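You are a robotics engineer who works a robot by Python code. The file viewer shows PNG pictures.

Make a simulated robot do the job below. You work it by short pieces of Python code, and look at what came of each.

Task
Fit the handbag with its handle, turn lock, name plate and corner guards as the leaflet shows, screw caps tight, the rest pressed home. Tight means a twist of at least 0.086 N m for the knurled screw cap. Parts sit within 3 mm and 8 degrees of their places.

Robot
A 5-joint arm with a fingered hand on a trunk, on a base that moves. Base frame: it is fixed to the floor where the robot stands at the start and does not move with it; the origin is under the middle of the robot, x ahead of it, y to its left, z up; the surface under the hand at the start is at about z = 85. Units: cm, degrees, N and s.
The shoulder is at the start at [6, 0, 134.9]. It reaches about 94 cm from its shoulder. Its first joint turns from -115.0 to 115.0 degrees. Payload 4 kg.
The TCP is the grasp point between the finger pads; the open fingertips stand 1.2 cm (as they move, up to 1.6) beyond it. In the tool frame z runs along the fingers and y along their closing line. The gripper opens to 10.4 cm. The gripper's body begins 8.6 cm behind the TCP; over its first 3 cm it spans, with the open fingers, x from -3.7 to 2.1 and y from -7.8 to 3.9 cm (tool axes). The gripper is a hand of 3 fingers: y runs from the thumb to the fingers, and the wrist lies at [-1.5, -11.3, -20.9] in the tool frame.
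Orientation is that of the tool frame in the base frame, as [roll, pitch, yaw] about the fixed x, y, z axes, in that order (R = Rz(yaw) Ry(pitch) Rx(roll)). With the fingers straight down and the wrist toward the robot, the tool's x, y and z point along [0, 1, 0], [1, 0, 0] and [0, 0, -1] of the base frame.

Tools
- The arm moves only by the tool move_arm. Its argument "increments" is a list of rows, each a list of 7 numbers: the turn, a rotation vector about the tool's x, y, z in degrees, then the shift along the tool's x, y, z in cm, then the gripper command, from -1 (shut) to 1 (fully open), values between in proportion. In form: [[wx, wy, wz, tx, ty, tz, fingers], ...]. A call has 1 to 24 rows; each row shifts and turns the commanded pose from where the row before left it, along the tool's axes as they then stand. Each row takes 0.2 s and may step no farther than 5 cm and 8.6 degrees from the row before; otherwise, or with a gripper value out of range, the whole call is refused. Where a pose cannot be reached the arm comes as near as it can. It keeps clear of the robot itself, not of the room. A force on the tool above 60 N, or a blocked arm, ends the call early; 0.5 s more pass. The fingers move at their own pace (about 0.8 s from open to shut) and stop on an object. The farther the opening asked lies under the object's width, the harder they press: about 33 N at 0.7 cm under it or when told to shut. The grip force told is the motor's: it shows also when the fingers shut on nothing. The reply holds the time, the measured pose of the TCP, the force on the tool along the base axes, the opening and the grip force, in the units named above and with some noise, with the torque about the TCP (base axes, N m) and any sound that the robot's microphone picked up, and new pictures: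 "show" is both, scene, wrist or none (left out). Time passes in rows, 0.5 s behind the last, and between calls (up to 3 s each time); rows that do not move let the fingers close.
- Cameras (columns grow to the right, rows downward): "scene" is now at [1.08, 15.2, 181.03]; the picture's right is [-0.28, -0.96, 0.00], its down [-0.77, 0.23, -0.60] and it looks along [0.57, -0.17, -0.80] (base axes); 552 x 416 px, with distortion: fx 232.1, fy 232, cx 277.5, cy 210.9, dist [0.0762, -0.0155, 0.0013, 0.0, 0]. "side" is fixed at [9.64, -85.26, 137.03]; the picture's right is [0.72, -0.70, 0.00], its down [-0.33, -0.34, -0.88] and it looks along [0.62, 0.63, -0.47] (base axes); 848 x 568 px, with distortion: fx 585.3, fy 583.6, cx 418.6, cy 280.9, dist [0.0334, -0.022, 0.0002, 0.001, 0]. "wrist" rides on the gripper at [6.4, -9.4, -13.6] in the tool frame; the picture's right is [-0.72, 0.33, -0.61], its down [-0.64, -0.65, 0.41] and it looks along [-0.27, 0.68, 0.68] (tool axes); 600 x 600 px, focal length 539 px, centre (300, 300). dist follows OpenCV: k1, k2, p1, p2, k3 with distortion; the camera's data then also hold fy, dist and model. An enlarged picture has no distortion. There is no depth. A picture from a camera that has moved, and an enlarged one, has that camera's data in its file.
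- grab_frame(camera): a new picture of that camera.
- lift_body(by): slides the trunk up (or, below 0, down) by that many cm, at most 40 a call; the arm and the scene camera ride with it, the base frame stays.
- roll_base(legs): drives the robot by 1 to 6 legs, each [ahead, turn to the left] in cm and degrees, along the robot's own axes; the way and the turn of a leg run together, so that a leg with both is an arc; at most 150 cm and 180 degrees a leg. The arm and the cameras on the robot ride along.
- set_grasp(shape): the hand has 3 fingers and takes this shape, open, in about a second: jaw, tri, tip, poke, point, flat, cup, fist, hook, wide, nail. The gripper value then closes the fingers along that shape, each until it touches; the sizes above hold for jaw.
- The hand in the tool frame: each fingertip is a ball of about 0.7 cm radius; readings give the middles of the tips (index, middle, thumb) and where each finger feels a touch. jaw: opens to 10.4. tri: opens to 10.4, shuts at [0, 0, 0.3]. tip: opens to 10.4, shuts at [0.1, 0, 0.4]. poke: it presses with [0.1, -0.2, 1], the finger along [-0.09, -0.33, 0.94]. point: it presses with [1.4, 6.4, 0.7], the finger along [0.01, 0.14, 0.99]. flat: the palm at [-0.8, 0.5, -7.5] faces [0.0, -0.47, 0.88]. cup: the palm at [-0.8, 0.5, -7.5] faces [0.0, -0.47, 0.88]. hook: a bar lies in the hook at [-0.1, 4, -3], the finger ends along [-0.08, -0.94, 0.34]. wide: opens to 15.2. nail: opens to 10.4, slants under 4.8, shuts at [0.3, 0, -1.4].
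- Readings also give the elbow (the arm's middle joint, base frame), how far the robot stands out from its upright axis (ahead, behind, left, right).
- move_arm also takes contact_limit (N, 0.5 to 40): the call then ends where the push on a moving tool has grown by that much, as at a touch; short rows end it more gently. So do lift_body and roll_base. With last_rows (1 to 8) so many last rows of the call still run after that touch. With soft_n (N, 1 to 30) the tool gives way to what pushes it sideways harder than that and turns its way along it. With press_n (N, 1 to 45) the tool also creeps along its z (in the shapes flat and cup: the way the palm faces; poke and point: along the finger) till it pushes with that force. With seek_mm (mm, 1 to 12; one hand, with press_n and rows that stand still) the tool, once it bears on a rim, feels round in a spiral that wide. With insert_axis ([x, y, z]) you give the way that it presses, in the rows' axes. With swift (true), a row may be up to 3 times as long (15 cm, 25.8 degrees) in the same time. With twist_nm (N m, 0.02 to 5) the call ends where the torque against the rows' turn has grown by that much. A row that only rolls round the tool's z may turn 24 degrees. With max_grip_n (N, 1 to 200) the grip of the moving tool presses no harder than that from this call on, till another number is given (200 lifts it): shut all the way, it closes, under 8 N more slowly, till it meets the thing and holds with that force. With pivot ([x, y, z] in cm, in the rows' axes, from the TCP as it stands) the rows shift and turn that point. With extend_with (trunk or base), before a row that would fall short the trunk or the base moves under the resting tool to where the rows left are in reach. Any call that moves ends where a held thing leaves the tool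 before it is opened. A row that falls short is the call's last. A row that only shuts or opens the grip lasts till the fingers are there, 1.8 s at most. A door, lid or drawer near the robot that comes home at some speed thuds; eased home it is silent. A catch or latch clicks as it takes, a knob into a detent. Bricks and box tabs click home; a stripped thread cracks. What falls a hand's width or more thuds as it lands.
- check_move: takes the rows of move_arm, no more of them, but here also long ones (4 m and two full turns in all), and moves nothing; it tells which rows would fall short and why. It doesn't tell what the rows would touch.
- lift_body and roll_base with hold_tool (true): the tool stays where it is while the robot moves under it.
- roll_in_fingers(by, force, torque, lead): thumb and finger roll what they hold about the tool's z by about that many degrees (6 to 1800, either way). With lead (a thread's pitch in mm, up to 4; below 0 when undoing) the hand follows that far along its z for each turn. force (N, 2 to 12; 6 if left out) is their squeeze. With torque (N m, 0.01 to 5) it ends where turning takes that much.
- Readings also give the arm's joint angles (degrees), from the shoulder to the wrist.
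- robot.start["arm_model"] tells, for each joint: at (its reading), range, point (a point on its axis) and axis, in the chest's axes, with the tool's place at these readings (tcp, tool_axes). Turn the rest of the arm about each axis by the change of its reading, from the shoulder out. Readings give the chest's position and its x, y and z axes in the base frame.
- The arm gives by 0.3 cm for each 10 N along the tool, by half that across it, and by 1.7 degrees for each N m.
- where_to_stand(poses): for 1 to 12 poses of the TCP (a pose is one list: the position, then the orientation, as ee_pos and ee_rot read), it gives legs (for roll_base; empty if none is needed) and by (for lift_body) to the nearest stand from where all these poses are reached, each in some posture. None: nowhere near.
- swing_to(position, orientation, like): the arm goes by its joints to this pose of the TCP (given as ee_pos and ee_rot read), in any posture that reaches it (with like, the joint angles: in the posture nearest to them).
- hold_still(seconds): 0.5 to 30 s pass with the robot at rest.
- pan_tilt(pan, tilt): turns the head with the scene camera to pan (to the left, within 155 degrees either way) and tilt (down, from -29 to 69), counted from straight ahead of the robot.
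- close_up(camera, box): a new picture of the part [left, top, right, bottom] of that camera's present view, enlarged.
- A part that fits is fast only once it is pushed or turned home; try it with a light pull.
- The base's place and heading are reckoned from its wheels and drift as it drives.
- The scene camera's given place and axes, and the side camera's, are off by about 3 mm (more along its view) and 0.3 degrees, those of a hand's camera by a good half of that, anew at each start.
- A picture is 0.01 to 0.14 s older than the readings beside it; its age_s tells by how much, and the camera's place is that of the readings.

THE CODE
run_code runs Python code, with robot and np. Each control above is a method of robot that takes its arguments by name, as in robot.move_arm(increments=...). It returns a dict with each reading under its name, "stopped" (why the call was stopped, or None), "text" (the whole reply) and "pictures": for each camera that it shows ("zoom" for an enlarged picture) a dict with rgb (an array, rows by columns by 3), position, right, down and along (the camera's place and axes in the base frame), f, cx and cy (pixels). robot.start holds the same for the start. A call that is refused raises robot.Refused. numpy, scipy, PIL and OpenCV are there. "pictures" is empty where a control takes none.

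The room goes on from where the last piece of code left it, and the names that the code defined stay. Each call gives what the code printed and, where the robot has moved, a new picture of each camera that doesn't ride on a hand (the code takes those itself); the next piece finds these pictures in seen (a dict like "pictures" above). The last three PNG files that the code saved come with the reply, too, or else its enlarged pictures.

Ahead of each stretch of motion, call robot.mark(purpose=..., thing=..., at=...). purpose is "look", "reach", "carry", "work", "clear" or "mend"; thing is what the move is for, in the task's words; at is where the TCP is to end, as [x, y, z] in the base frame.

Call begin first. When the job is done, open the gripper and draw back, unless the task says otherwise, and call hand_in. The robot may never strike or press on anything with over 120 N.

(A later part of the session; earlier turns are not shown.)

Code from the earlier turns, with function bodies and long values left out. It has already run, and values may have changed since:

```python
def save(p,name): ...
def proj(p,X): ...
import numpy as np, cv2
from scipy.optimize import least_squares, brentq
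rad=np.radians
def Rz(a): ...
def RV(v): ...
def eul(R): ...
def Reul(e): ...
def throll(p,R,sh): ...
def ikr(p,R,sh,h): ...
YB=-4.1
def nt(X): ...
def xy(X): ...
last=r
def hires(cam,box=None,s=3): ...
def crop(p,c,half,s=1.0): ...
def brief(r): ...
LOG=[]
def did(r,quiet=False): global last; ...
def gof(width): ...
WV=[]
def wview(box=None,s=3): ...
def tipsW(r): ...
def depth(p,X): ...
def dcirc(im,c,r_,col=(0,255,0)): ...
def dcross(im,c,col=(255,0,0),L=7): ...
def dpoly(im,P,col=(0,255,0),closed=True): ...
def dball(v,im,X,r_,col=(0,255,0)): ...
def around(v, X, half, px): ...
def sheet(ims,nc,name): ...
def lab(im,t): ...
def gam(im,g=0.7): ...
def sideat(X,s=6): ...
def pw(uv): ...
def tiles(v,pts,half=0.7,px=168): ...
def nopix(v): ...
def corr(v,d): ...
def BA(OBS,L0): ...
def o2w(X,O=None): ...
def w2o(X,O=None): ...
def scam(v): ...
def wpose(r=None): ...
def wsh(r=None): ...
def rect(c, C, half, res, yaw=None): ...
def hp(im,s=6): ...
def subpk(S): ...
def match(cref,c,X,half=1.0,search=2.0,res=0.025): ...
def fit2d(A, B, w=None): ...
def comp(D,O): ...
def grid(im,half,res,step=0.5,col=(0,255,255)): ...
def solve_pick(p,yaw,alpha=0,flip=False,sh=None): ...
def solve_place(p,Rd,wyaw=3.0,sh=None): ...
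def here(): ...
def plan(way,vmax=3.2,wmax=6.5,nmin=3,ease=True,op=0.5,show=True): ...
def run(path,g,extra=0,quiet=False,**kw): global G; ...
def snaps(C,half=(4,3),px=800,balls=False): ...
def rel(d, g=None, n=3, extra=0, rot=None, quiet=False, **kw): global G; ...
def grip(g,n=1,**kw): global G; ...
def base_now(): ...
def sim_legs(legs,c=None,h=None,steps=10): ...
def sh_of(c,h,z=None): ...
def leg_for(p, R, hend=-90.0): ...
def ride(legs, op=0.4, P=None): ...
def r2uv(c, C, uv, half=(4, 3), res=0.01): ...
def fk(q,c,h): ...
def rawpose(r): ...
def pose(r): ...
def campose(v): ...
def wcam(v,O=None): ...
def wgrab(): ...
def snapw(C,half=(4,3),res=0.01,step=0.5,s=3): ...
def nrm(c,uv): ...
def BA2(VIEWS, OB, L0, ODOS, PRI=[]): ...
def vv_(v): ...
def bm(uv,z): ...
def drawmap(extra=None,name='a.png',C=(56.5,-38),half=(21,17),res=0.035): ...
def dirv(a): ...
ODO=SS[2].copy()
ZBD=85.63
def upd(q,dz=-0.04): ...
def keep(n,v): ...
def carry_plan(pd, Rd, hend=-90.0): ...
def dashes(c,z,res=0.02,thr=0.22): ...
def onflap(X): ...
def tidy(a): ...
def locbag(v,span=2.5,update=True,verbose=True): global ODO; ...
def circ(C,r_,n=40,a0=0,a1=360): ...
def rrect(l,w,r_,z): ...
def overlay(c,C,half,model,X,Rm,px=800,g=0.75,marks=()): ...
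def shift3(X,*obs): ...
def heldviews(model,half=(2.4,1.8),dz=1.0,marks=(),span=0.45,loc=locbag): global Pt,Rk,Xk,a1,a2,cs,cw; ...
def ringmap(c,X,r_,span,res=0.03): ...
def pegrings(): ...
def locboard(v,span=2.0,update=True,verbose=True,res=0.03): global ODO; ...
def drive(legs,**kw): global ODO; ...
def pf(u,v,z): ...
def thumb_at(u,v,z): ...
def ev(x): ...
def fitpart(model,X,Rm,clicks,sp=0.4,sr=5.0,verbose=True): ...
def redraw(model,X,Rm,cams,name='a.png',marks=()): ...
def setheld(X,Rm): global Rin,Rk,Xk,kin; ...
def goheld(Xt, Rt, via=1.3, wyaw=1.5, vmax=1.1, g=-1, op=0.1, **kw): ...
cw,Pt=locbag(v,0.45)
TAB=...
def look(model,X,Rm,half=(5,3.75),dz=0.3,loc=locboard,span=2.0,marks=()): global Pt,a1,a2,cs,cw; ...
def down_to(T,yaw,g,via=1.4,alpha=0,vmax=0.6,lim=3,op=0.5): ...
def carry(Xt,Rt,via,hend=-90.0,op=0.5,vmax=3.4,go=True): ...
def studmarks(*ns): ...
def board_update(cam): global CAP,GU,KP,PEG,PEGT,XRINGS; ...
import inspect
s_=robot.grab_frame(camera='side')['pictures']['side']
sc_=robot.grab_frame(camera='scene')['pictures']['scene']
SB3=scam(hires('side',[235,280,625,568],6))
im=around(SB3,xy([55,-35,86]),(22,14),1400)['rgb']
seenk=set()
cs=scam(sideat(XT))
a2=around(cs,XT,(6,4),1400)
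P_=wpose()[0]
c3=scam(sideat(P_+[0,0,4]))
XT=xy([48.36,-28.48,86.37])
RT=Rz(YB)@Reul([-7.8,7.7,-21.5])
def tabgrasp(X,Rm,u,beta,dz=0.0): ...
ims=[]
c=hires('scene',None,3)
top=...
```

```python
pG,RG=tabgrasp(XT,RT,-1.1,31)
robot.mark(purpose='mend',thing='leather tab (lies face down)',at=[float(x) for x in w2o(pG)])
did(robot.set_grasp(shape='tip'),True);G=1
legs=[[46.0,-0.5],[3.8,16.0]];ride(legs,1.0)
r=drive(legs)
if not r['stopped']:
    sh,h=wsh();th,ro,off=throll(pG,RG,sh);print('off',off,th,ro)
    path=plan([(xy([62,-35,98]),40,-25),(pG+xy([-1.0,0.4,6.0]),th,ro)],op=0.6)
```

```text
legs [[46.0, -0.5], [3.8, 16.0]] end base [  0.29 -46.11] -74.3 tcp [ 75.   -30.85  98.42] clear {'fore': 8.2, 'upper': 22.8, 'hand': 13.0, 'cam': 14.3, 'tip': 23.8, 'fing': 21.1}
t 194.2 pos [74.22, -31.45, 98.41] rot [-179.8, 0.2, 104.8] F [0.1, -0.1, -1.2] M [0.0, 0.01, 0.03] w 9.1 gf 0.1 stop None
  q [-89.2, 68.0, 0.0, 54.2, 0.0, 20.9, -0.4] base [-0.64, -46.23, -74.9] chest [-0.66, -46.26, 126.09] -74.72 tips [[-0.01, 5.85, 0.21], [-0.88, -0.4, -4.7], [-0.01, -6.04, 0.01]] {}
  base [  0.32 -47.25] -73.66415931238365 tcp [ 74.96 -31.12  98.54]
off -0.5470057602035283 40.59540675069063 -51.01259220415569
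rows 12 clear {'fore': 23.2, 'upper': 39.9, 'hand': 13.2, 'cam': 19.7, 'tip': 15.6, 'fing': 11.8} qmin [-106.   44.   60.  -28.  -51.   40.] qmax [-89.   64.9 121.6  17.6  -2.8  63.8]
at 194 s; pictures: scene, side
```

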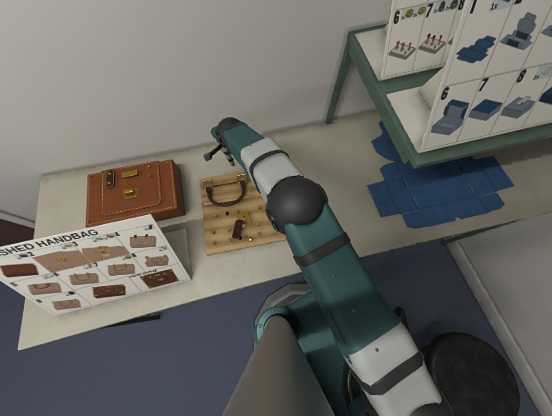

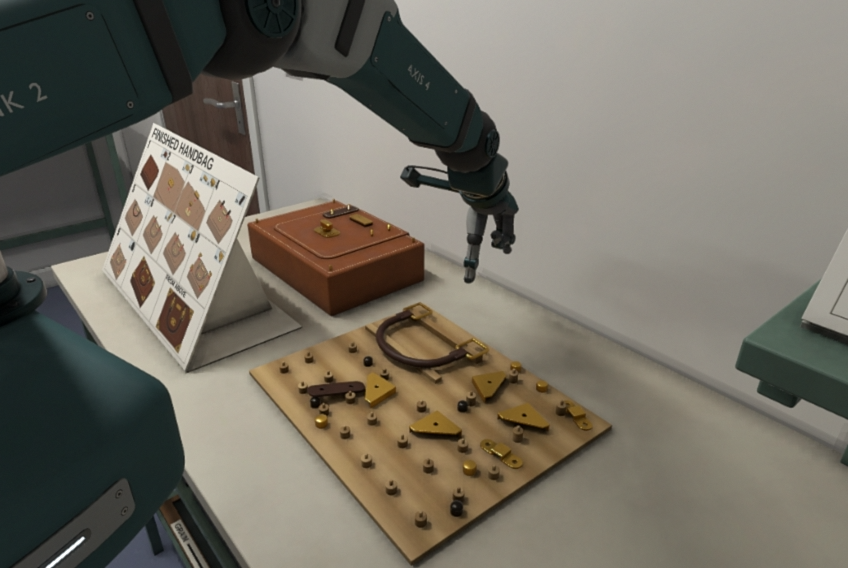

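```python
path=plan([(xy([60,-31,96]),39,-28),(pG+xy([-0.6,0.25,4.0]),th,ro)],op=0.6)
r=run(path,np.linspace(0.8,gof(3.7),len(path)),extra=1)
look(TAB,XT,Rz(YB)@Reul([-7.8,7.7,-21.5]),half=(5.6,4.2),dz=0.3)
save(cv2.resize(gam(cw['rgb'],0.75),(1100,1100),interpolation=cv2.INTER_AREA),'b.png')
c2,im=snaps(wpose()[0]+[0,0,0.5],(8,6),1200,balls=True);save(im,'c.png')
```

```text
rows 11 clear {'fore': 21.9, 'upper': 39.6, 'hand': 13.3, 'cam': 17.4, 'tip': 16.4, 'fing': 12.5} qmin [-105.   48.   60.  -30.  -51.   41.] qmax [-89.6  65.3 119.7  18.1  -2.8  63.9]
t 199.2 pos [46.01, -27.48, 90.82] rot [-171.3, 30.3, 163.6] F [-0.7, -0.1, 0.3] M [0.02, 0.0, 0.01] w 3.81 gf 0.1 stop None
  q [-105.2, 49.7, 0.0, 119.6, 0.0, -30.0, -51.0] base [-0.65, -46.23, -75.0] chest [-0.65, -46.28, 126.09] -74.75 tips [[0.01, 2.36, 0.37], [-0.93, -0.41, -4.71], [0.03, -2.81, 0.31]] {"joints allow a turn about the tool's z of": [0.0, 0.0]}
  nt [ 46.69 -27.68  90.91] err [ 0.05  0.07 -0.12] rot err [ 0.04 -0.02 -0.04]
locboard n 6 of 7 rms 0.065 shift [ 0.02  0.73 -0.09] rot [-0.   -0.   -0.73]
  fit rejected
tcp [ 46.69 -27.68  90.91]
at 199 s; pictures: scene, side, a.png, b.png, c.png
```

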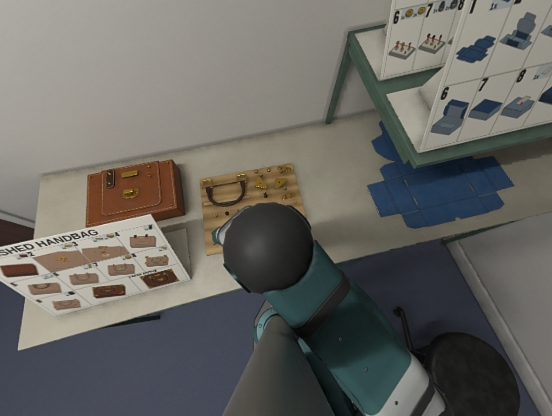

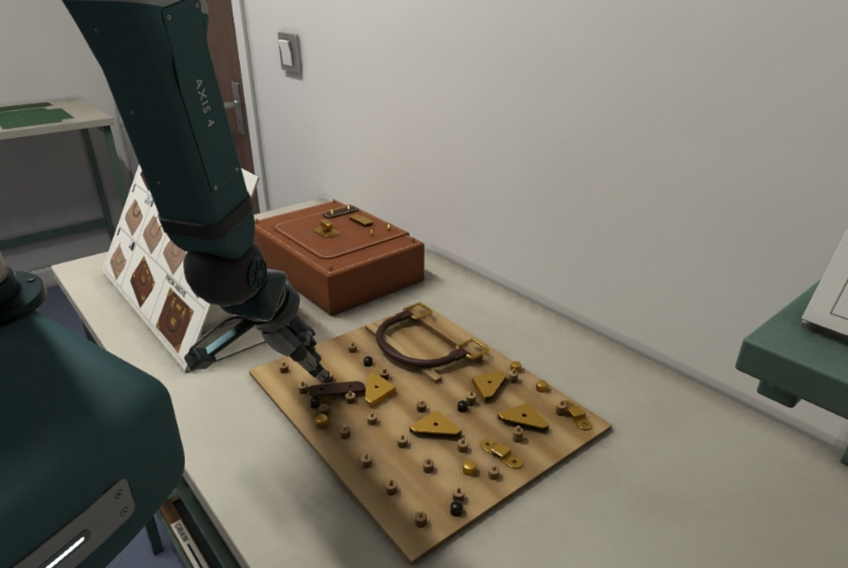

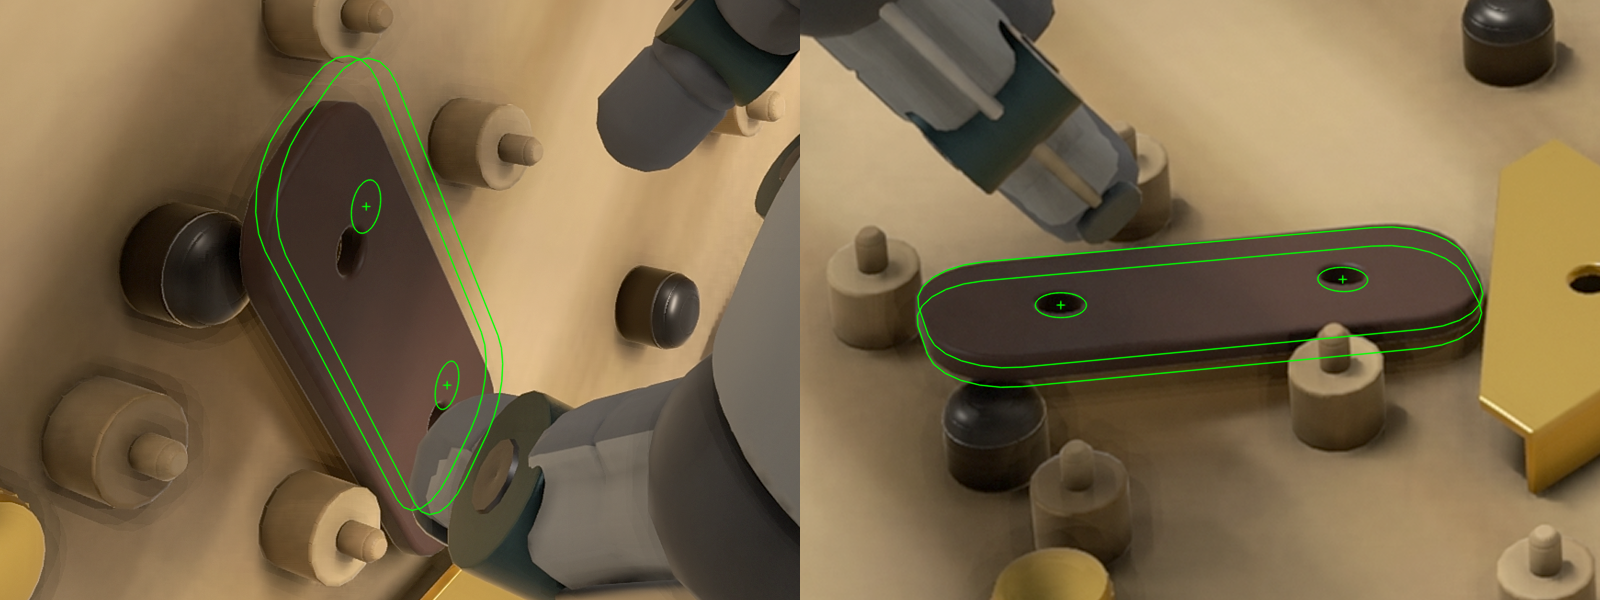

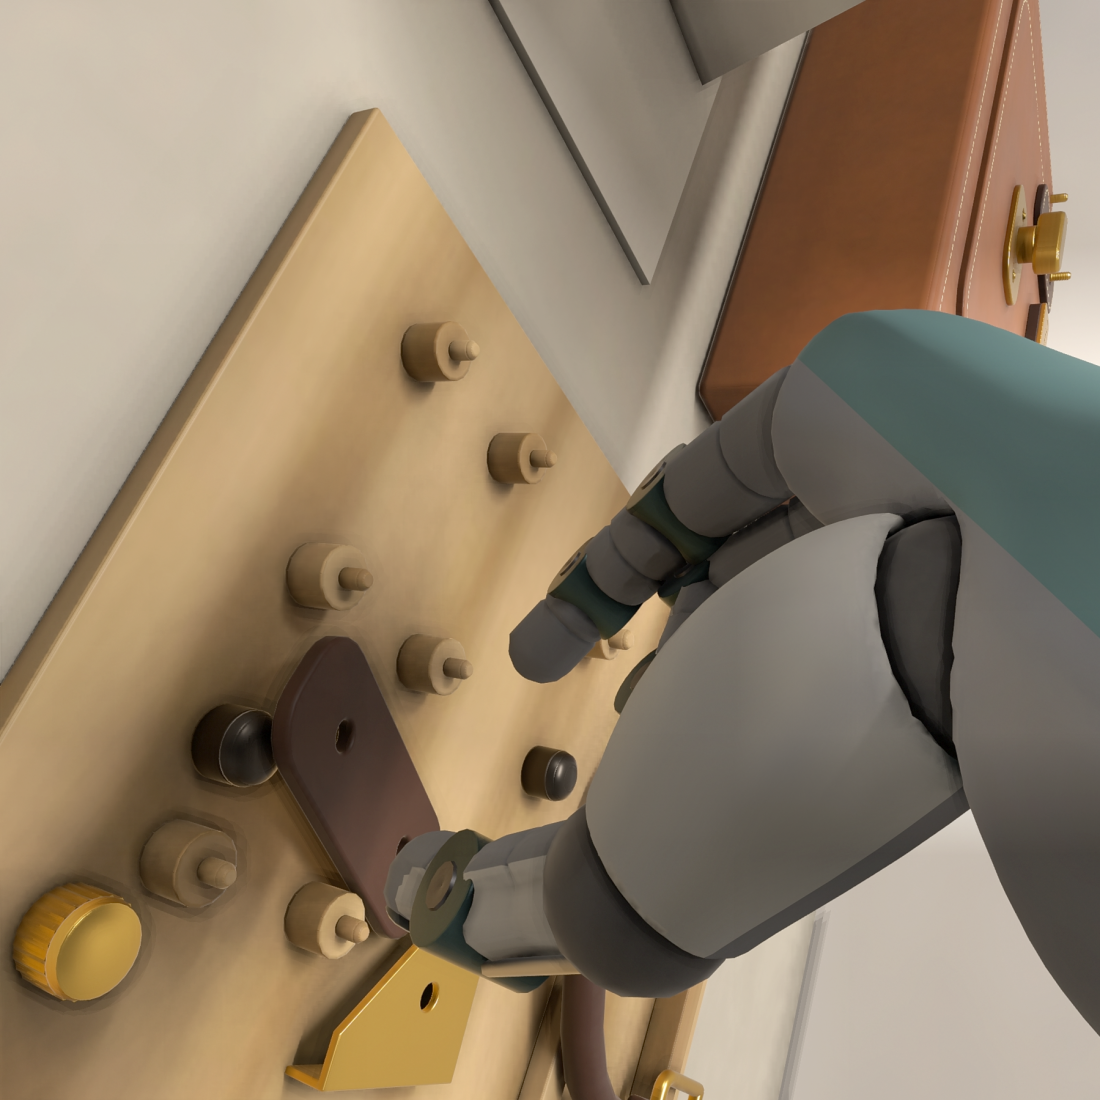

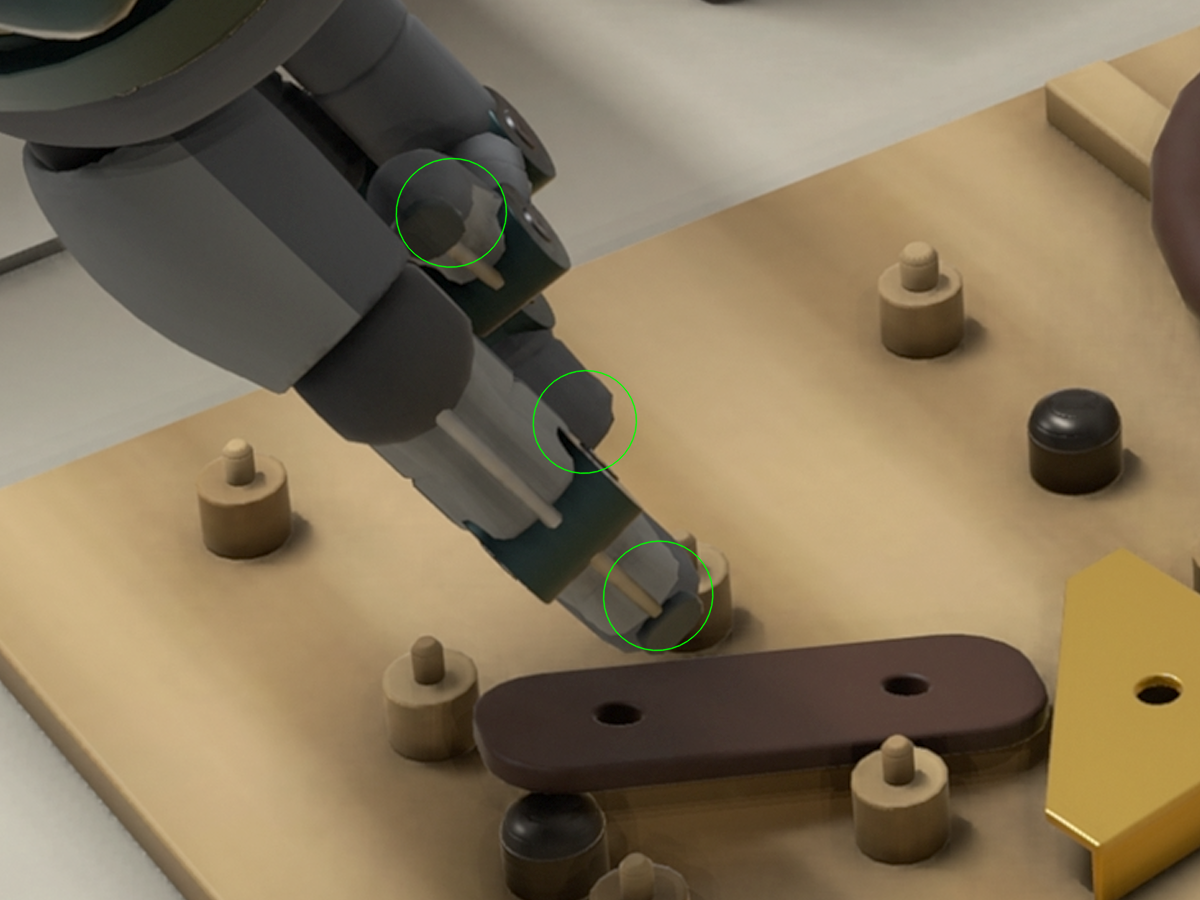

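```python
v=WV[-1];cw,Pt=locboard(v,2.0,update=False);cs=scam(sideat(XT))
def pegmarks(rmax=12,C=XT):
    out=[]
    for X,r_ in pegrings():
        if np.linalg.norm((X-C)[:2])<rmax: out+=[circ(X,r_),circ(X+[0,0,0.42],0.19),circ(np.r_[X[:2],ZBD],r_)]
    return out
print([ (nt(X).round(2),r_) for X,r_ in pegrings() if np.linalg.norm((X-XT)[:2])<12])
for c,nm,half in ((cw,'a.png',(6.5,6.5)),(cs,'b.png',(7,5))):
    cc,im=overlay(c,XT+xy([-1.5,0.5,0.3]),half,TAB,XT,RT,px=1300,marks=pegmarks());save(im,nm)
    if nm=='a.png': b1=cc
    else: b2=cc
```

```text
locboard n 6 of 7 rms 0.065 shift [ 0.02  0.73 -0.09] rot [-0.   -0.   -0.73]
[(array([ 49.  , -30.87,  86.68]), 0.62), (array([ 48.78, -36.1 ,  86.68]), 0.62), (array([ 44.99, -30.69,  86.68]), 0.62), (array([ 44.78, -35.94,  86.68]), 0.62), (array([ 55.2 , -38.29,  86.6 ]), 0.62), (array([ 45.46, -19.08,  86.68]), 0.62), (array([ 49.48, -19.25,  86.68]), 0.62), (array([ 55.93, -21.23,  86.68]), 0.62), (array([ 45.22, -24.88,  86.68]), 0.62), (array([ 49.23, -25.05,  86.68]), 0.62)]
at 199 s; pictures: a.png, b.png
```

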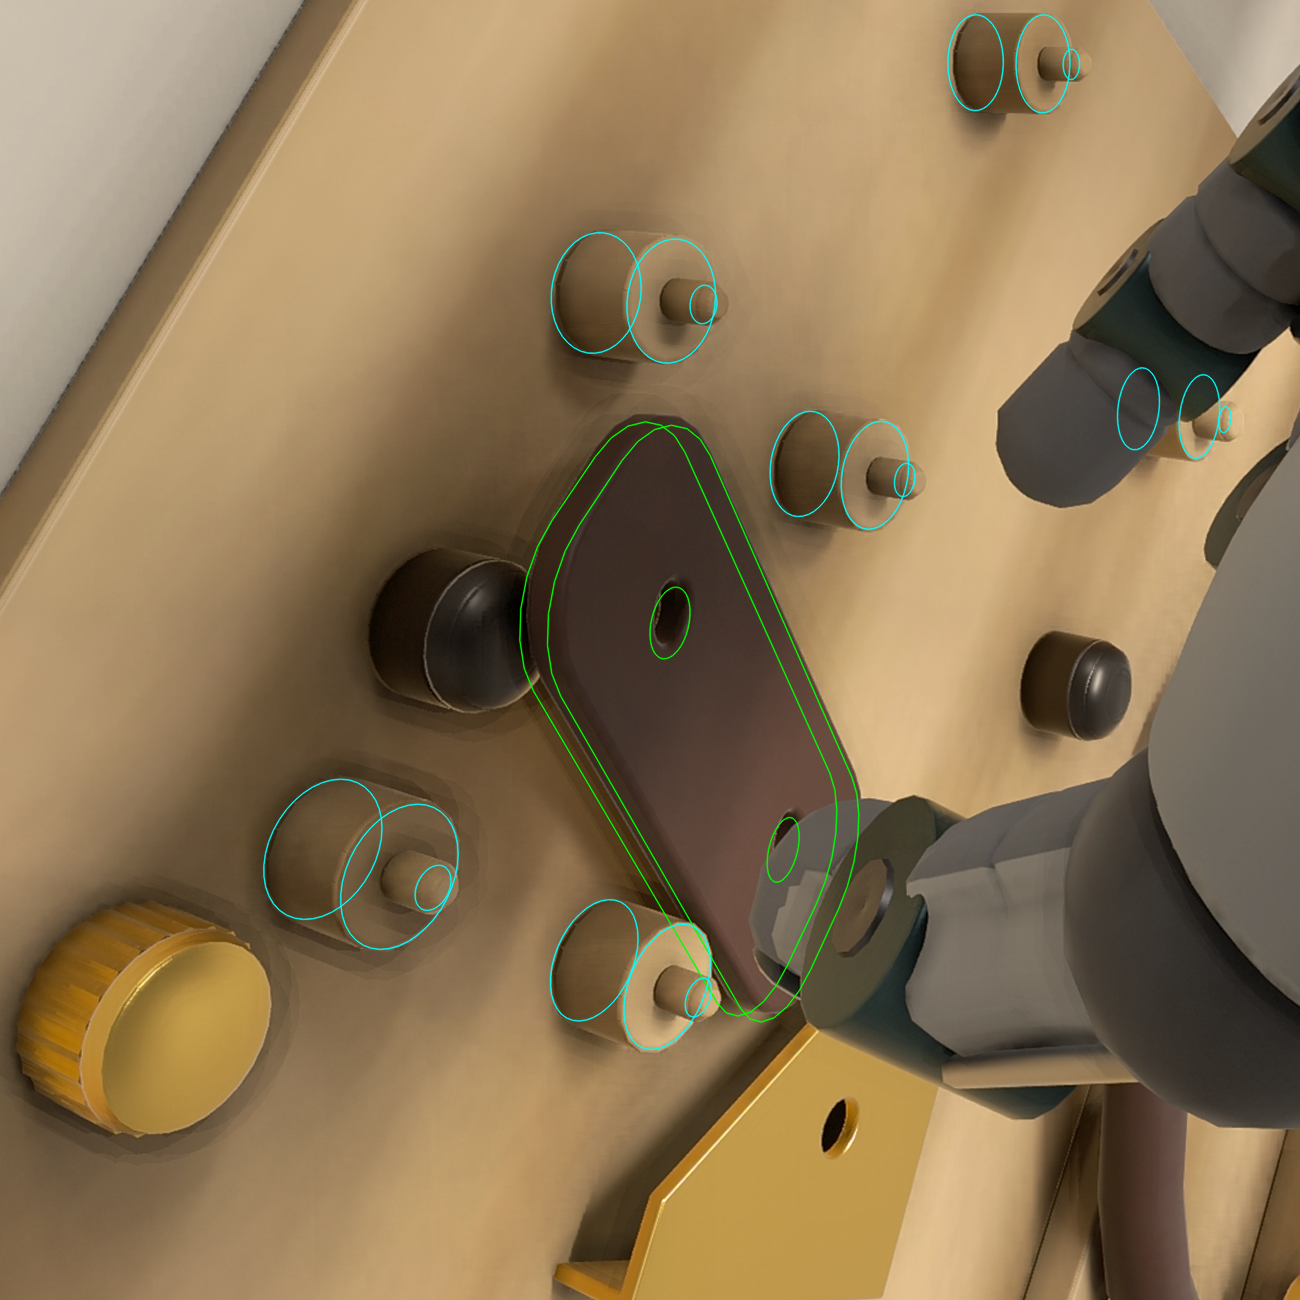

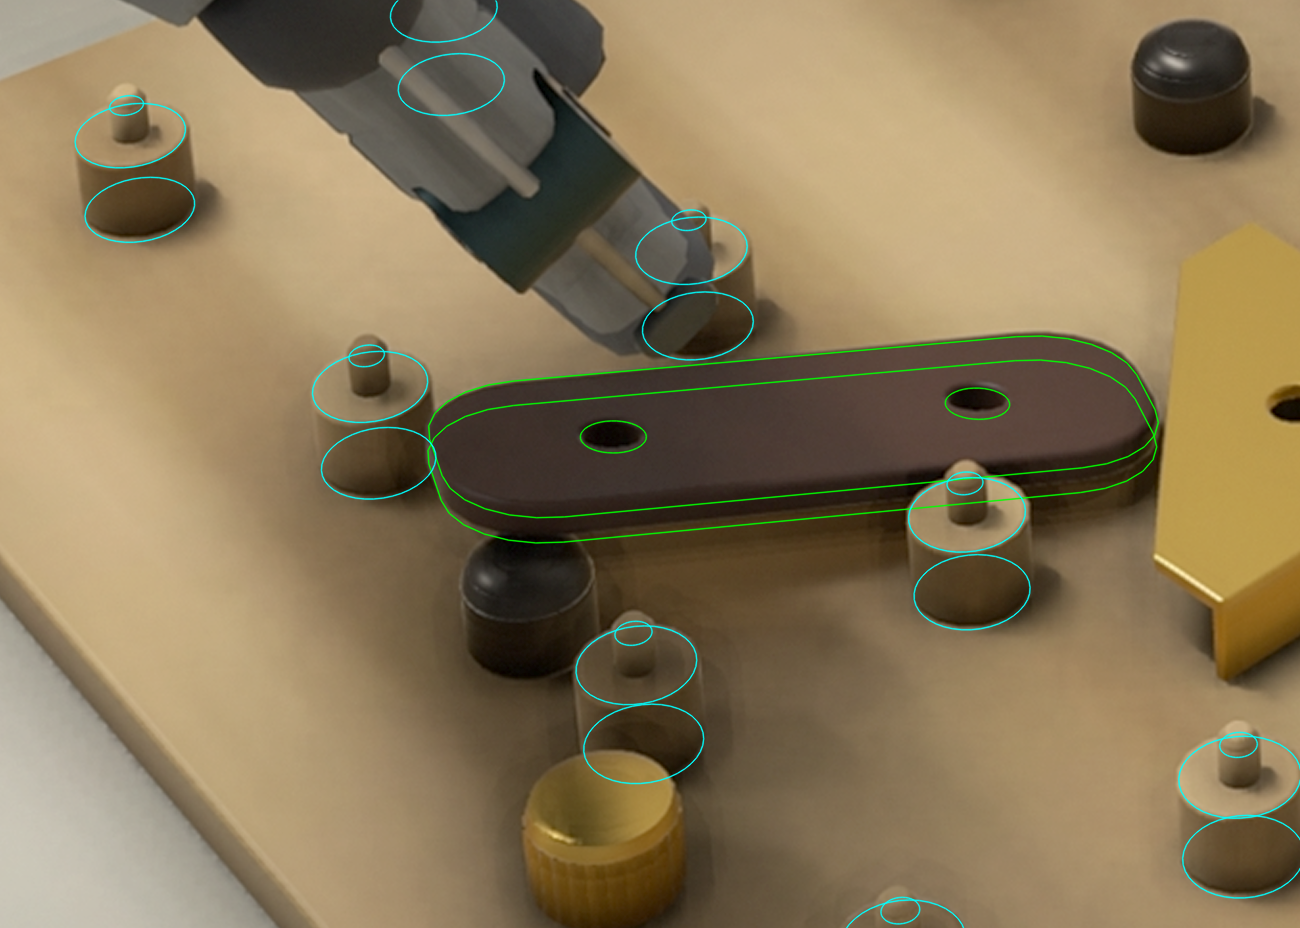

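```python
src='''
from scipy.spatial import ConvexHull
from scipy.ndimage import map_coordinates
def hullpts(c,Q,step=6):
    P=proj(c,Q);H=P[ConvexHull(P).vertices];H=np.vstack([H,H[:1]]);s=np.r_[0,np.cumsum(np.linalg.norm(np.diff(H,axis=0),axis=1))]
    u=np.arange(0,s[-1],step);A=np.c_[np.interp(u,s,H[:,0]),np.interp(u,s,H[:,1])];T=np.roll(A,-1,0)-np.roll(A,1,0);T/=np.linalg.norm(T,axis=1)[:,None]
    N=np.c_[T[:,1],-T[:,0]];N*=np.sign(((A-A.mean(0))*N).sum(1))[:,None];return A,N,H
def silfit(Q,X,Rm,cams,sign=1,rng=(0.25,0.15,0.1),pts=(),sp=0.4,sr=5.0,thr=0.15,masks=None,verbose=True):
    # Q: dense convex model; sign +1: darker inside
    for rg in rng:
        E=[]
        for j,c in enumerate(cams):
            k=c['f']/depth(c,X);g=cv2.GaussianBlur(np.log(c['rgb'].astype(np.float32).sum(2)+30),(0,0),0.012*k)
            A,N,_=hullpts(c,Q@Rm.T+X,0.1*k);d=np.arange(-rg*k,rg*k,0.5);S=A[:,None]+d[None,:,None]*N[:,None]
            V=map_coordinates(g,[S[...,1],S[...,0]],order=1,mode='nearest');w=int(0.03*k/0.5)+1;D=V[:,2*w:]-V[:,:-2*w];D=D*sign if sign else np.abs(D)
            i=D.argmax(1);ok=(D.max(1)>thr)&(i>0)&(i<D.shape[1]-1);B=A+d[i+w][:,None]*N
            if masks and masks[j]: ok&=masks[j](B)
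            E.append((c,k,B[ok],N[ok]))
        def res(x):
            M=RV(x[3:])@Rm;W=Q@M.T+X+x[:3];out=[]
            for c,k,B,N in E: out.append(((proj(c,W)@N.T).max(0)-(B*N).sum(1))/k/0.03*0.5)
            for c,q,uv in pts: out.append((proj(c,M@q+X+x[:3])-uv)*depth(c,X)/c['f']/0.02)
            return np.concatenate(out+[x[:3]/sp,x[3:]/sr])
        s=least_squares(res,np.zeros(6),loss='cauchy',f_scale=0.5,diff_step=1e-4);X=X+s.x[:3];Rm=RV(s.x[3:])@Rm
    if verbose: print('silfit n',[len(e[2]) for e in E],'med',(np.median(np.abs(s.fun[:-6]))*0.06).round(3),'-> at',nt(X),'euler',eul(Rm)-[0,0,YB])
    return X,Rm,E
def silshow(Q,X,Rm,E,name='a.png',model=(),nc=2):
    ims=[]
    for c,k,B,N in E:
        im=gam(c['rgb'],0.7);dpoly(im,hullpts(c,Q@Rm.T+X)[2])
        for b in B: dcirc(im,b,1,(255,0,0))
        for m in model: dpoly(im,proj(c,m@Rm.T+X))
        ims.append(im)
    sheet(ims,nc,name)
def setodo(P0,P1,an):
    global ODO
    ODO=comp(np.r_[(P1-Rz(an)@P0)[:2],an],ODO)
'''
open('kin14.py','w').write(src);exec(src)
print(TAB[0][:7])
rc=3.9-TAB[0][6,0];print(rc)
TABQ=np.vstack([rrect(7.8-2*0.08*(1-np.cos(a)),3.0-2*0.08*(1-np.cos(a)),rc-0.08*(1-np.cos(a)),0.2+s*(0.12+0.08*np.sin(a))) for a in rad([0,30,60,90]) for s in (1,-1)])
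b1=around(cw,XT+[0,0,.3],(4,4),800);b2=around(cs,XT+[0,0,.3],(4.6,4.6),800)
X1,R1,E=silfit(TABQ,XT,RT,[b1,b2]);silshow(TABQ,X1,R1,E,model=TAB[2:4])
```

```text
[[3.9  0.4  0.35]
 [3.86 0.68 0.35]
 [3.75 0.95 0.35]
 [3.58 1.18 0.35]
 [3.35 1.35 0.35]
 [3.08 1.46 0.35]
 [2.8  1.5  0.35]]
1.1
silfit n [114, 152] med 0.004 -> at [ 48.43 -28.38  86.35] euler [-11.11   7.09 -21.38]
at 199 s; pictures: a.png
```

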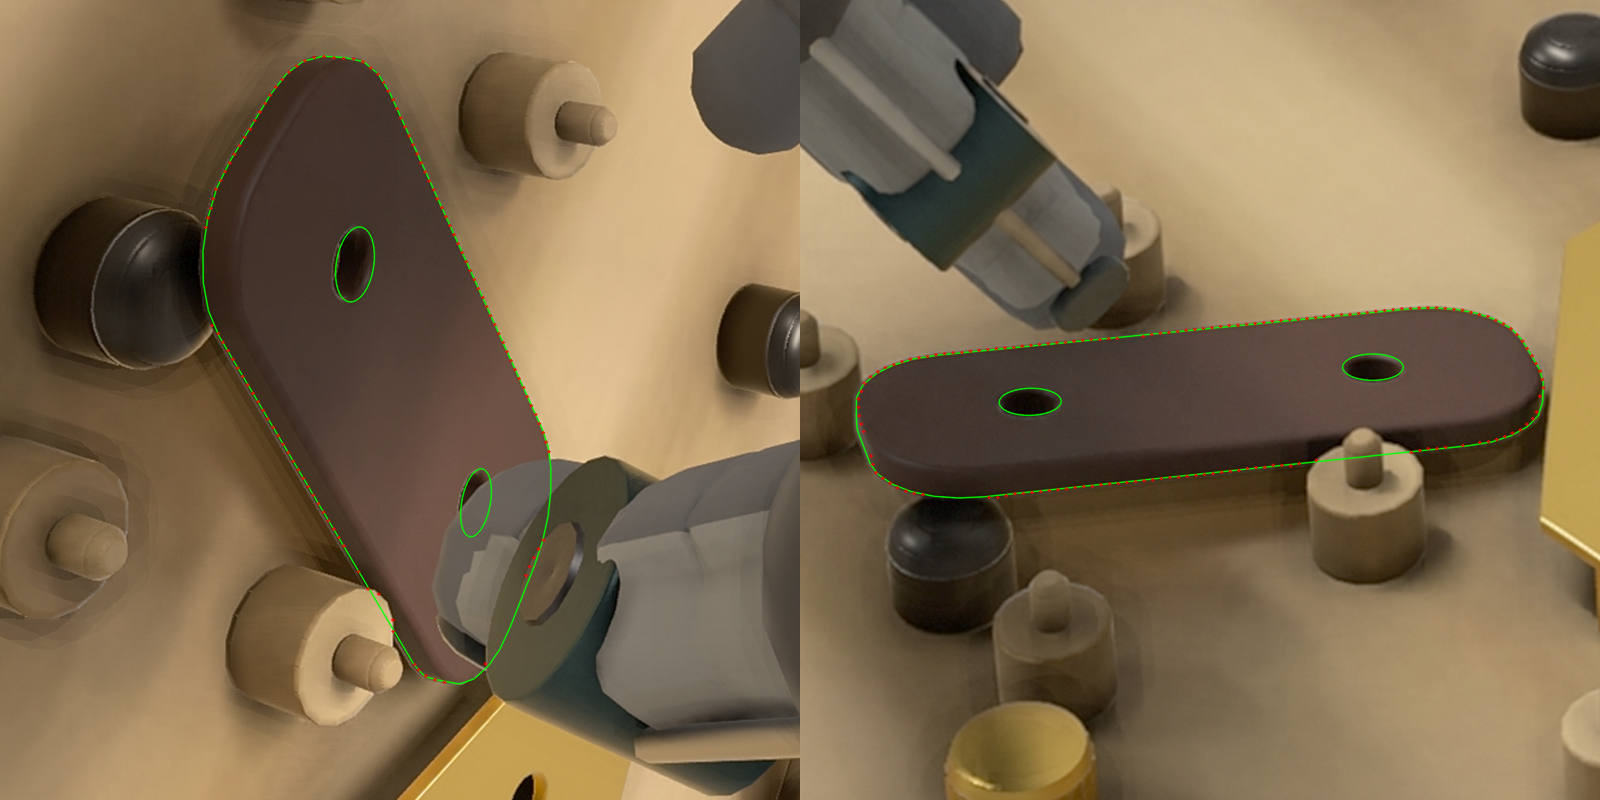

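```python
XT,RT=X1,R1
setodo(wpose()[0],Pt,-0.6)
p,R=wpose();print(nt(p),nt(Pt));dz_=Pt[2]-p[2]
ims=[]
for c in (cw,cs):
    cc=around(c,Pt+R@[0,0,-0.3],(4.2,4.2),800);im=gam(cc['rgb'],0.65)
    for f in (last['fingertips'][0],last['fingertips'][2]): dball(cc,im,Pt+R@np.array(f),0.7);dcross(im,proj(cc,Pt+R@np.array(f)))
    ims.append(im)
sheet(ims,2,'a.png')
PG={'p2a':(45.22,-24.88),'p2b':(49.23,-25.05),'P0':(49.0,-30.87),'P4':(44.99,-30.69)}
def dcyl(X,c,r_,z1):
    q=nt(X);h=np.hypot(q[...,0]-c[0],q[...,1]-c[1])-r_;v=q[...,2]-z1
    return np.where((h>0)&(v>0),np.hypot(h,v),np.maximum(h,v))
def fingerclear(p,R,yi,yt):
    out={}
    for nm,y,sg in (('idx',yi,1),('thb',yt,-1)):
        S=np.array([p+R@np.array([0,y+sg*s*np.sin(rad(30)),0.35-s*np.cos(rad(30))]) for s in np.linspace(0,2.2,12)]);rr=np.linspace(0.7,0.85,12) if sg>0 else np.linspace(0.72,1.0,12)
        for k,c in PG.items():
            d=min((dcyl(S,c,0.62,86.68)-rr).min(),(dcyl(S,c,0.19,87.26)-rr).min())
            if d<0.6: out[nm+k]=round(float(d),2)
        d=(dcyl(S,(44.86,-28.72),0.65,86.7)-rr).min()
        if d<0.6: out[nm+'b2']=round(float(d),2)
        out[nm+'brd']=round(float(S[0,2]-0.7-ZBD),2)
    return out
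sh,h=wsh()
for u in (-0.8,-1.1,-1.4,-1.7,-2.0):
    b=brentq(lambda b:throll(*tabgrasp(XT,RT,u,b),sh)[2],10,60);p,R=tabgrasp(XT,RT,u,b)
    print(u,round(b,1),fingerclear(p,R,2.45,-2.45),fingerclear(p,R,2.15,-2.15))
```

```text
[ 46.71 -26.95  90.91] [ 46.71 -26.95  90.82]
-0.8 29.2 {'idxp2b': -0.53, 'idxbrd': -0.14, 'thbP4': 0.54, 'thbbrd': 0.79} {'idxp2b': -0.34, 'idxbrd': -0.08, 'thbbrd': 0.74}
-1.1 28.9 {'idxp2b': -0.28, 'idxbrd': -0.11, 'thbP4': 0.38, 'thbbrd': 0.83} {'idxp2b': -0.12, 'idxbrd': -0.05, 'thbP4': 0.48, 'thbbrd': 0.77}
-1.4 28.6 {'idxp2b': -0.02, 'idxbrd': -0.07, 'thbP4': 0.23, 'thbbrd': 0.87} {'idxp2b': 0.13, 'idxbrd': -0.01, 'thbP4': 0.36, 'thbbrd': 0.81}
-1.7 28.3 {'idxp2b': 0.24, 'idxbrd': -0.03, 'thbP4': 0.11, 'thbb2': 0.54, 'thbbrd': 0.91} {'idxp2b': 0.37, 'idxbrd': 0.03, 'thbP4': 0.28, 'thbb2': 0.41, 'thbbrd': 0.85}
-2.0 28.0 {'idxp2b': 0.49, 'idxbrd': 0.01, 'thbP4': 0.03, 'thbb2': 0.32, 'thbbrd': 0.94} {'idxbrd': 0.06, 'thbP4': 0.22, 'thbb2': 0.18, 'thbbrd': 0.89}
at 199 s; pictures: a.png
```

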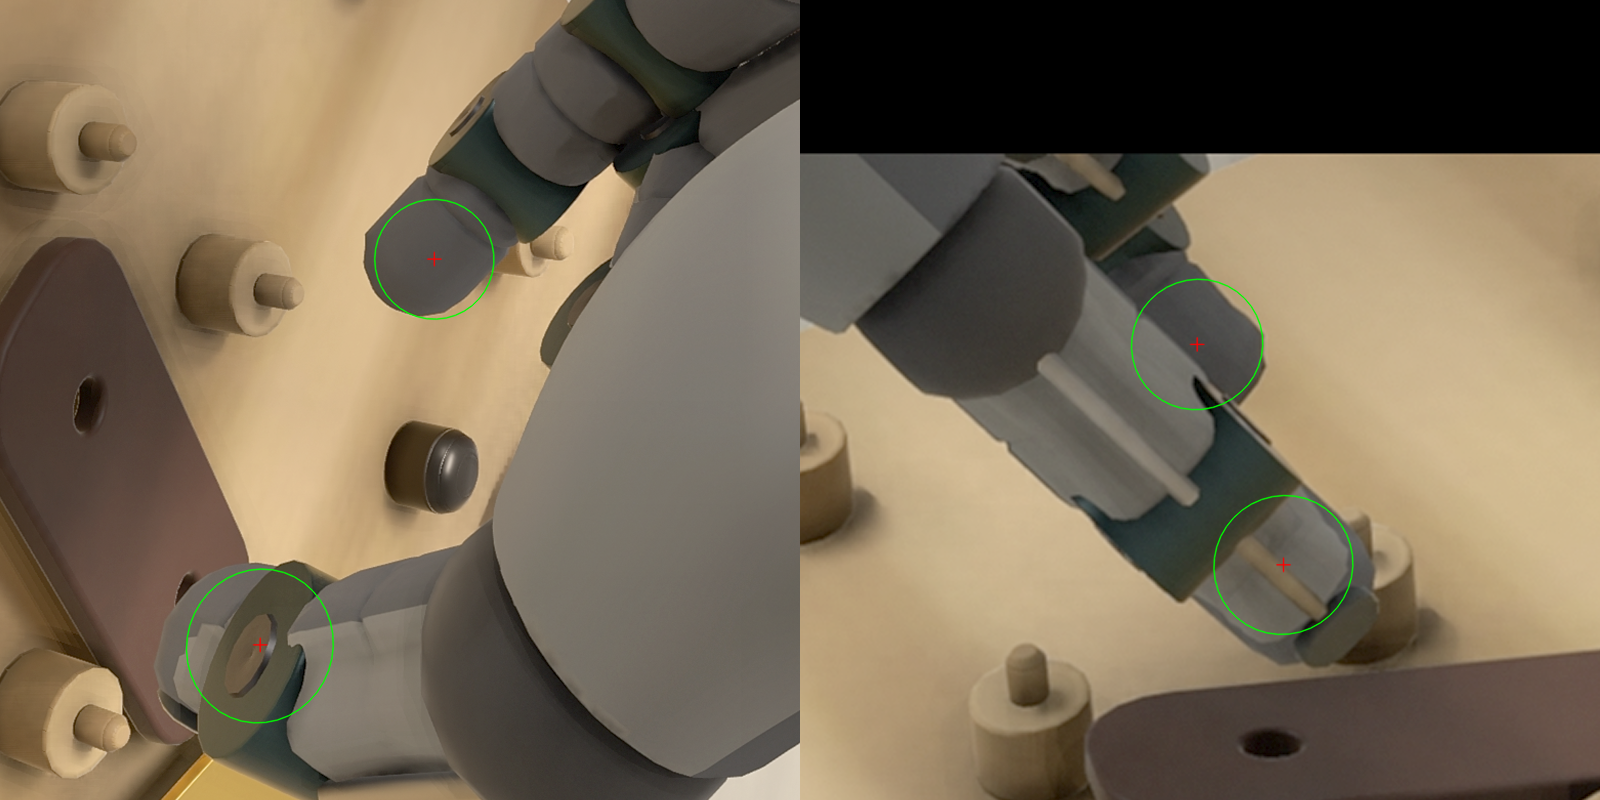

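```python
def grasp2(u,roll,zi,beta,mid=-0.12,v0=0.03):
    Rm=Rz(YB)@Reul([roll,7.09,-21.38]);_,R=tabgrasp(XT,Rm,u,beta)
    C=XT+RT@np.array([u,v0,0.2]);C[2]+=zi-(C+2.4*R[:,1])[2]
    return C-R@np.array([0.02,mid,0.35]),R
def offs(p,R,yi,yt): return [(RT.T@(p+R@np.array([0.02,y,0.35])-XT)-[0,0,0.2]).round(2) for y in (yi,yt)]
for u in (-1.75,-1.95,-2.2):
  for roll in (-6.5,-8):
    b=brentq(lambda b:throll(*grasp2(u,roll,86.55,b),sh)[2],10,60);p,R=grasp2(u,roll,86.55,b)
    print(u,roll,round(b,1),fingerclear(p,R,2.28,-2.52),offs(p,R,1.95,-2.2))
U_,RO_=-1.9,-7.0
b=brentq(lambda b:throll(*grasp2(U_,RO_,86.55,b),sh)[2],10,60);pG,RG=grasp2(U_,RO_,86.55,b);th,ro,_=throll(pG,RG,sh)
r=run(plan([(pG+[0,0,1.35-dz_],th,ro)],vmax=0.8,nmin=5,op=0.4),gof(3.3),extra=2,contact_limit=2.5)
def chk(span=0.45,half=4.0):
    global cw,cs,Pt,b1,b2
    v=wview();cw,Pt=locboard(v,span,update=False);cs=scam(sideat(XT+[0,0,0.5]));p,R=wpose();print('tcp',nt(Pt),'odo',nt(p))
    ims=[];bs=[]
    for c in (cw,cs):
        cc=around(c,XT+RT@[-1.5,0,0.6],(half,half),800);im=gam(cc['rgb'],0.65);bs.append(cc)
        for f in (last['fingertips'][0],last['fingertips'][2]): dball(cc,im,Pt+R@np.array(f),0.7);dcross(im,proj(cc,Pt+R@np.array(f)))
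        dpoly(im,hullpts(cc,TABQ@RT.T+XT)[2],(0,255,255));ims.append(im)
    b1,b2=bs;sheet(ims,2,'a.png');print('tips in tab frame',[(RT.T@(Pt+R@np.array(f)-XT)-[0,0,0.2]).round(2) for f in (last['fingertips'][0],last['fingertips'][2])])
chk()
```

```text
-1.75 -6.5 31.9 {'idxp2b': 0.25, 'idxbrd': 0.23, 'thbP4': -0.03, 'thbb2': 0.39, 'thbbrd': 0.77} [array([-1.76,  2.08,  0.23]), array([-1.76, -2.06, -0.1 ])]
-1.75 -8 30.7 {'idxp2b': 0.26, 'idxbrd': 0.23, 'thbP4': 0.08, 'thbb2': 0.44, 'thbbrd': 0.89} [array([-1.77,  2.07,  0.24]), array([-1.77, -2.07,  0.01])]
-1.95 -6.5 31.7 {'idxp2b': 0.42, 'idxbrd': 0.23, 'thbP4': -0.08, 'thbb2': 0.23, 'thbbrd': 0.77} [array([-1.96,  2.09,  0.21]), array([-1.96, -2.05, -0.13])]
-1.95 -8 30.5 {'idxp2b': 0.43, 'idxbrd': 0.23, 'thbP4': 0.04, 'thbb2': 0.29, 'thbbrd': 0.89} [array([-1.96,  2.08,  0.21]), array([-1.96, -2.07, -0.01])]
-2.2 -6.5 31.4 {'idxp2a': 0.6, 'idxbrd': 0.23, 'thbP4': -0.08, 'thbb2': 0.04, 'thbbrd': 0.77} [array([-2.2 ,  2.09,  0.18]), array([-2.2 , -2.05, -0.16])]
-2.2 -8 30.3 {'idxbrd': 0.23, 'thbP4': 0.01, 'thbb2': 0.11, 'thbbrd': 0.89} [array([-2.21,  2.08,  0.18]), array([-2.21, -2.06, -0.04])]
rows 5 clear {'fore': 21.8, 'upper': 41.0, 'hand': 12.5, 'cam': 21.2, 'tip': 16.6, 'fing': 11.9} qmin [-105.   50.  119.  -34.  -51.   41.] qmax [-104.9   53.6  119.4  -30.1  -51.    41.9]
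t 201.3 pos [46.01, -28.0, 88.55] rot [-171.7, 30.9, 163.2] F [1.3, 0.2, 0.5] M [0.01, 0.01, -0.01] w 3.29 gf 0.0 stop None
  q [-104.8, 53.5, 0.0, 118.7, 0.0, -33.4, -51.3] base [-0.65, -46.23, -74.9] chest [-0.66, -46.27, 126.09] -74.75 tips [[0.04, 2.28, 0.4], [-0.89, -0.46, -4.64], [0.01, -2.35, 0.35]] {'mean force': [0.29, -0.16, 0.16], "joints allow a turn about the tool's z of": [0.0, 0.0]}
  nt [ 46.64 -27.46  88.64] err [ 0.02 -0.03  0.07] rot err [-0.09  0.21 -0.11]
locboard n 5 of 7 rms 0.018 shift [-0.03  0.02 -0.04] rot [-0.  0.  0.]
tcp [ 46.61 -27.43  88.6 ] odo [ 46.64 -27.46  88.64]
tips in tab frame [array([-2.07,  2.13,  1.61]), array([-2.09, -2.5 ,  1.35])]
at 201 s; pictures: scene, side, a.png
```

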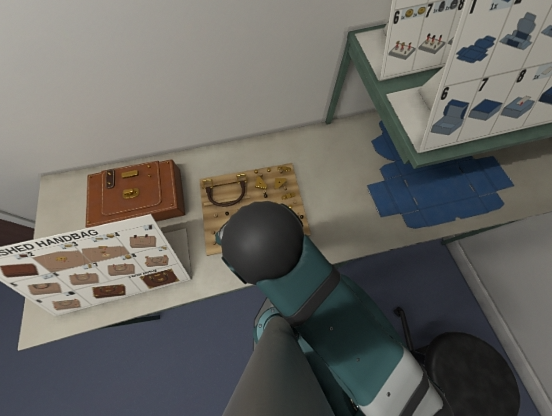

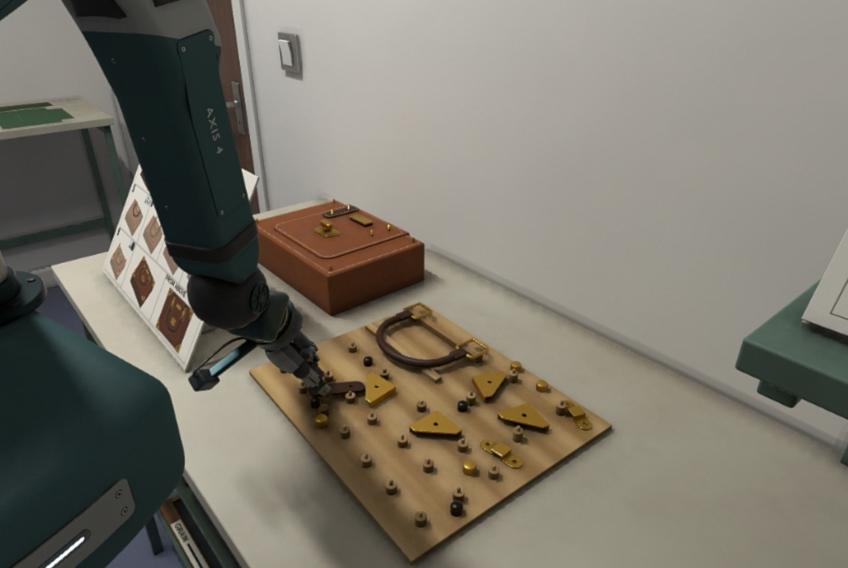

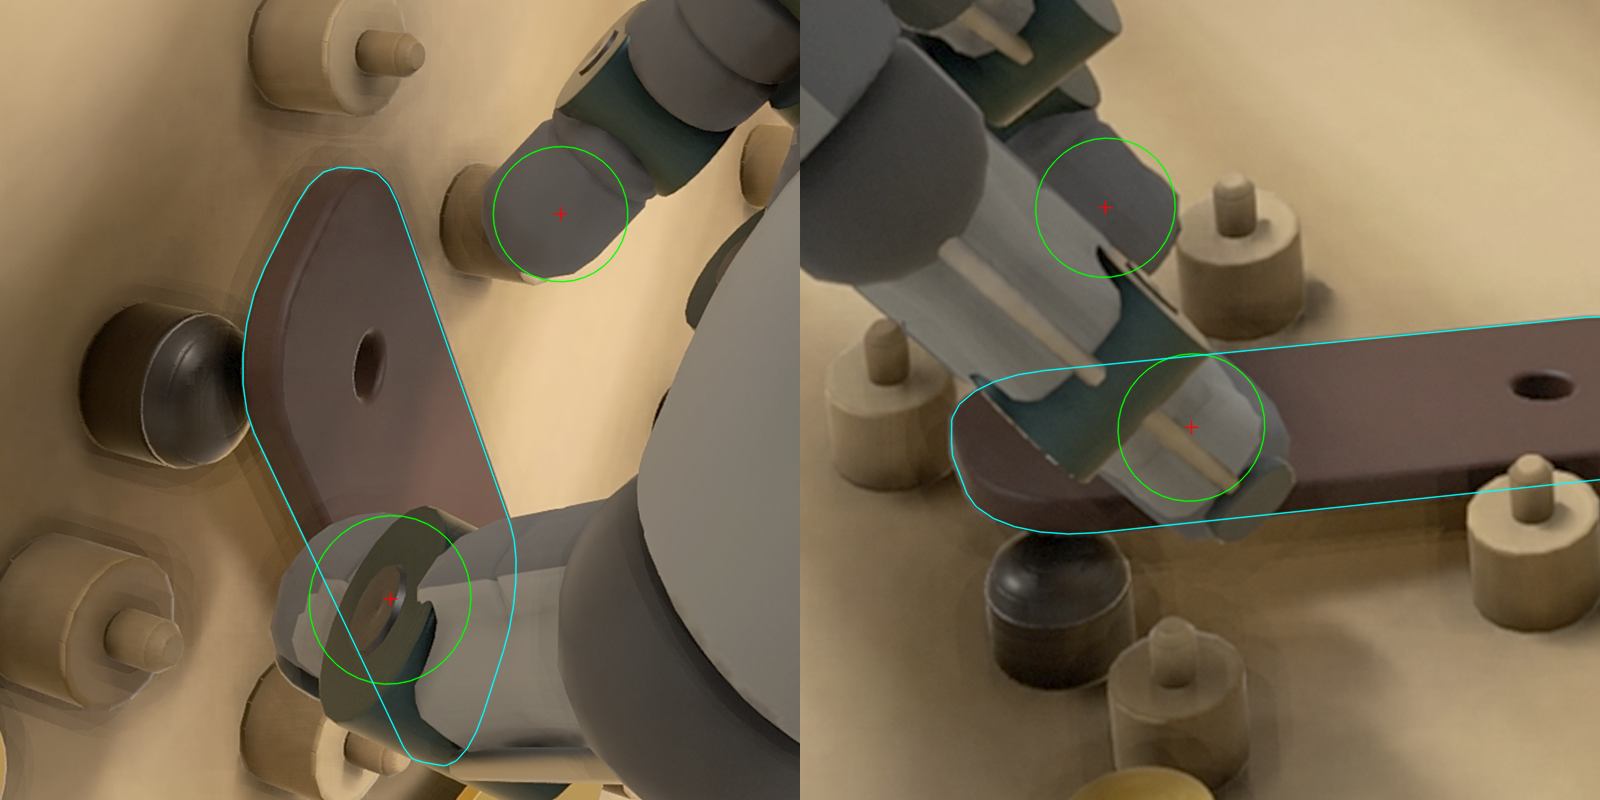

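```python
d=nt(pG-Pt)+nt(RT[:,1])*(-0.07)+nt(RT[:,0])*0.05+[0,0,-0.04];print(d)
r=rel(d,n=8,extra=1,contact_limit=1.6);chk()
```

```text
[ 0.03 -0.08 -1.5 ]
t 203.7 pos [46.0, -27.98, 87.39] rot [-171.7, 30.9, 163.2] F [0.2, -0.2, 0.8] M [0.03, -0.01, 0.03] w 3.39 gf 0.1 stop stopped in row 9: the force on the tool changed by as much as was asked; the commanded pose now lies on the row's line, as far along as the tool got
  q [-104.8, 55.7, 0.0, 117.5, 0.0, -34.4, -51.3] base [-0.65, -46.23, -75.0] chest [-0.67, -46.28, 126.08] -74.75 tips [[0.04, 2.28, 0.4], [-0.89, -0.46, -4.64], [0.01, -2.35, 0.35]] {'touch': [[0.26, 2.55, 1.17], None, None], "joints allow a turn about the tool's z of": [0.0, 0.0], 'stopped in row 9': "the force on the tool changed by as much as was asked; the commanded pose now lies on the row's line, as far along as the tool got"}
  nt [ 46.65 -27.44  87.41] stop stopped in row 9: the force on the tool changed by as much as was aske
locboard n 6 of 7 rms 0.059 shift [-0.02 -0.   -0.02] rot [ 0.01 -0.    0.  ]
tcp [ 46.62 -27.44  87.39] odo [ 46.65 -27.44  87.41]
tips in tab frame [array([-1.91,  2.35,  0.43]), array([-1.93, -2.27,  0.17])]
at 204 s; pictures: scene, side, a.png
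```

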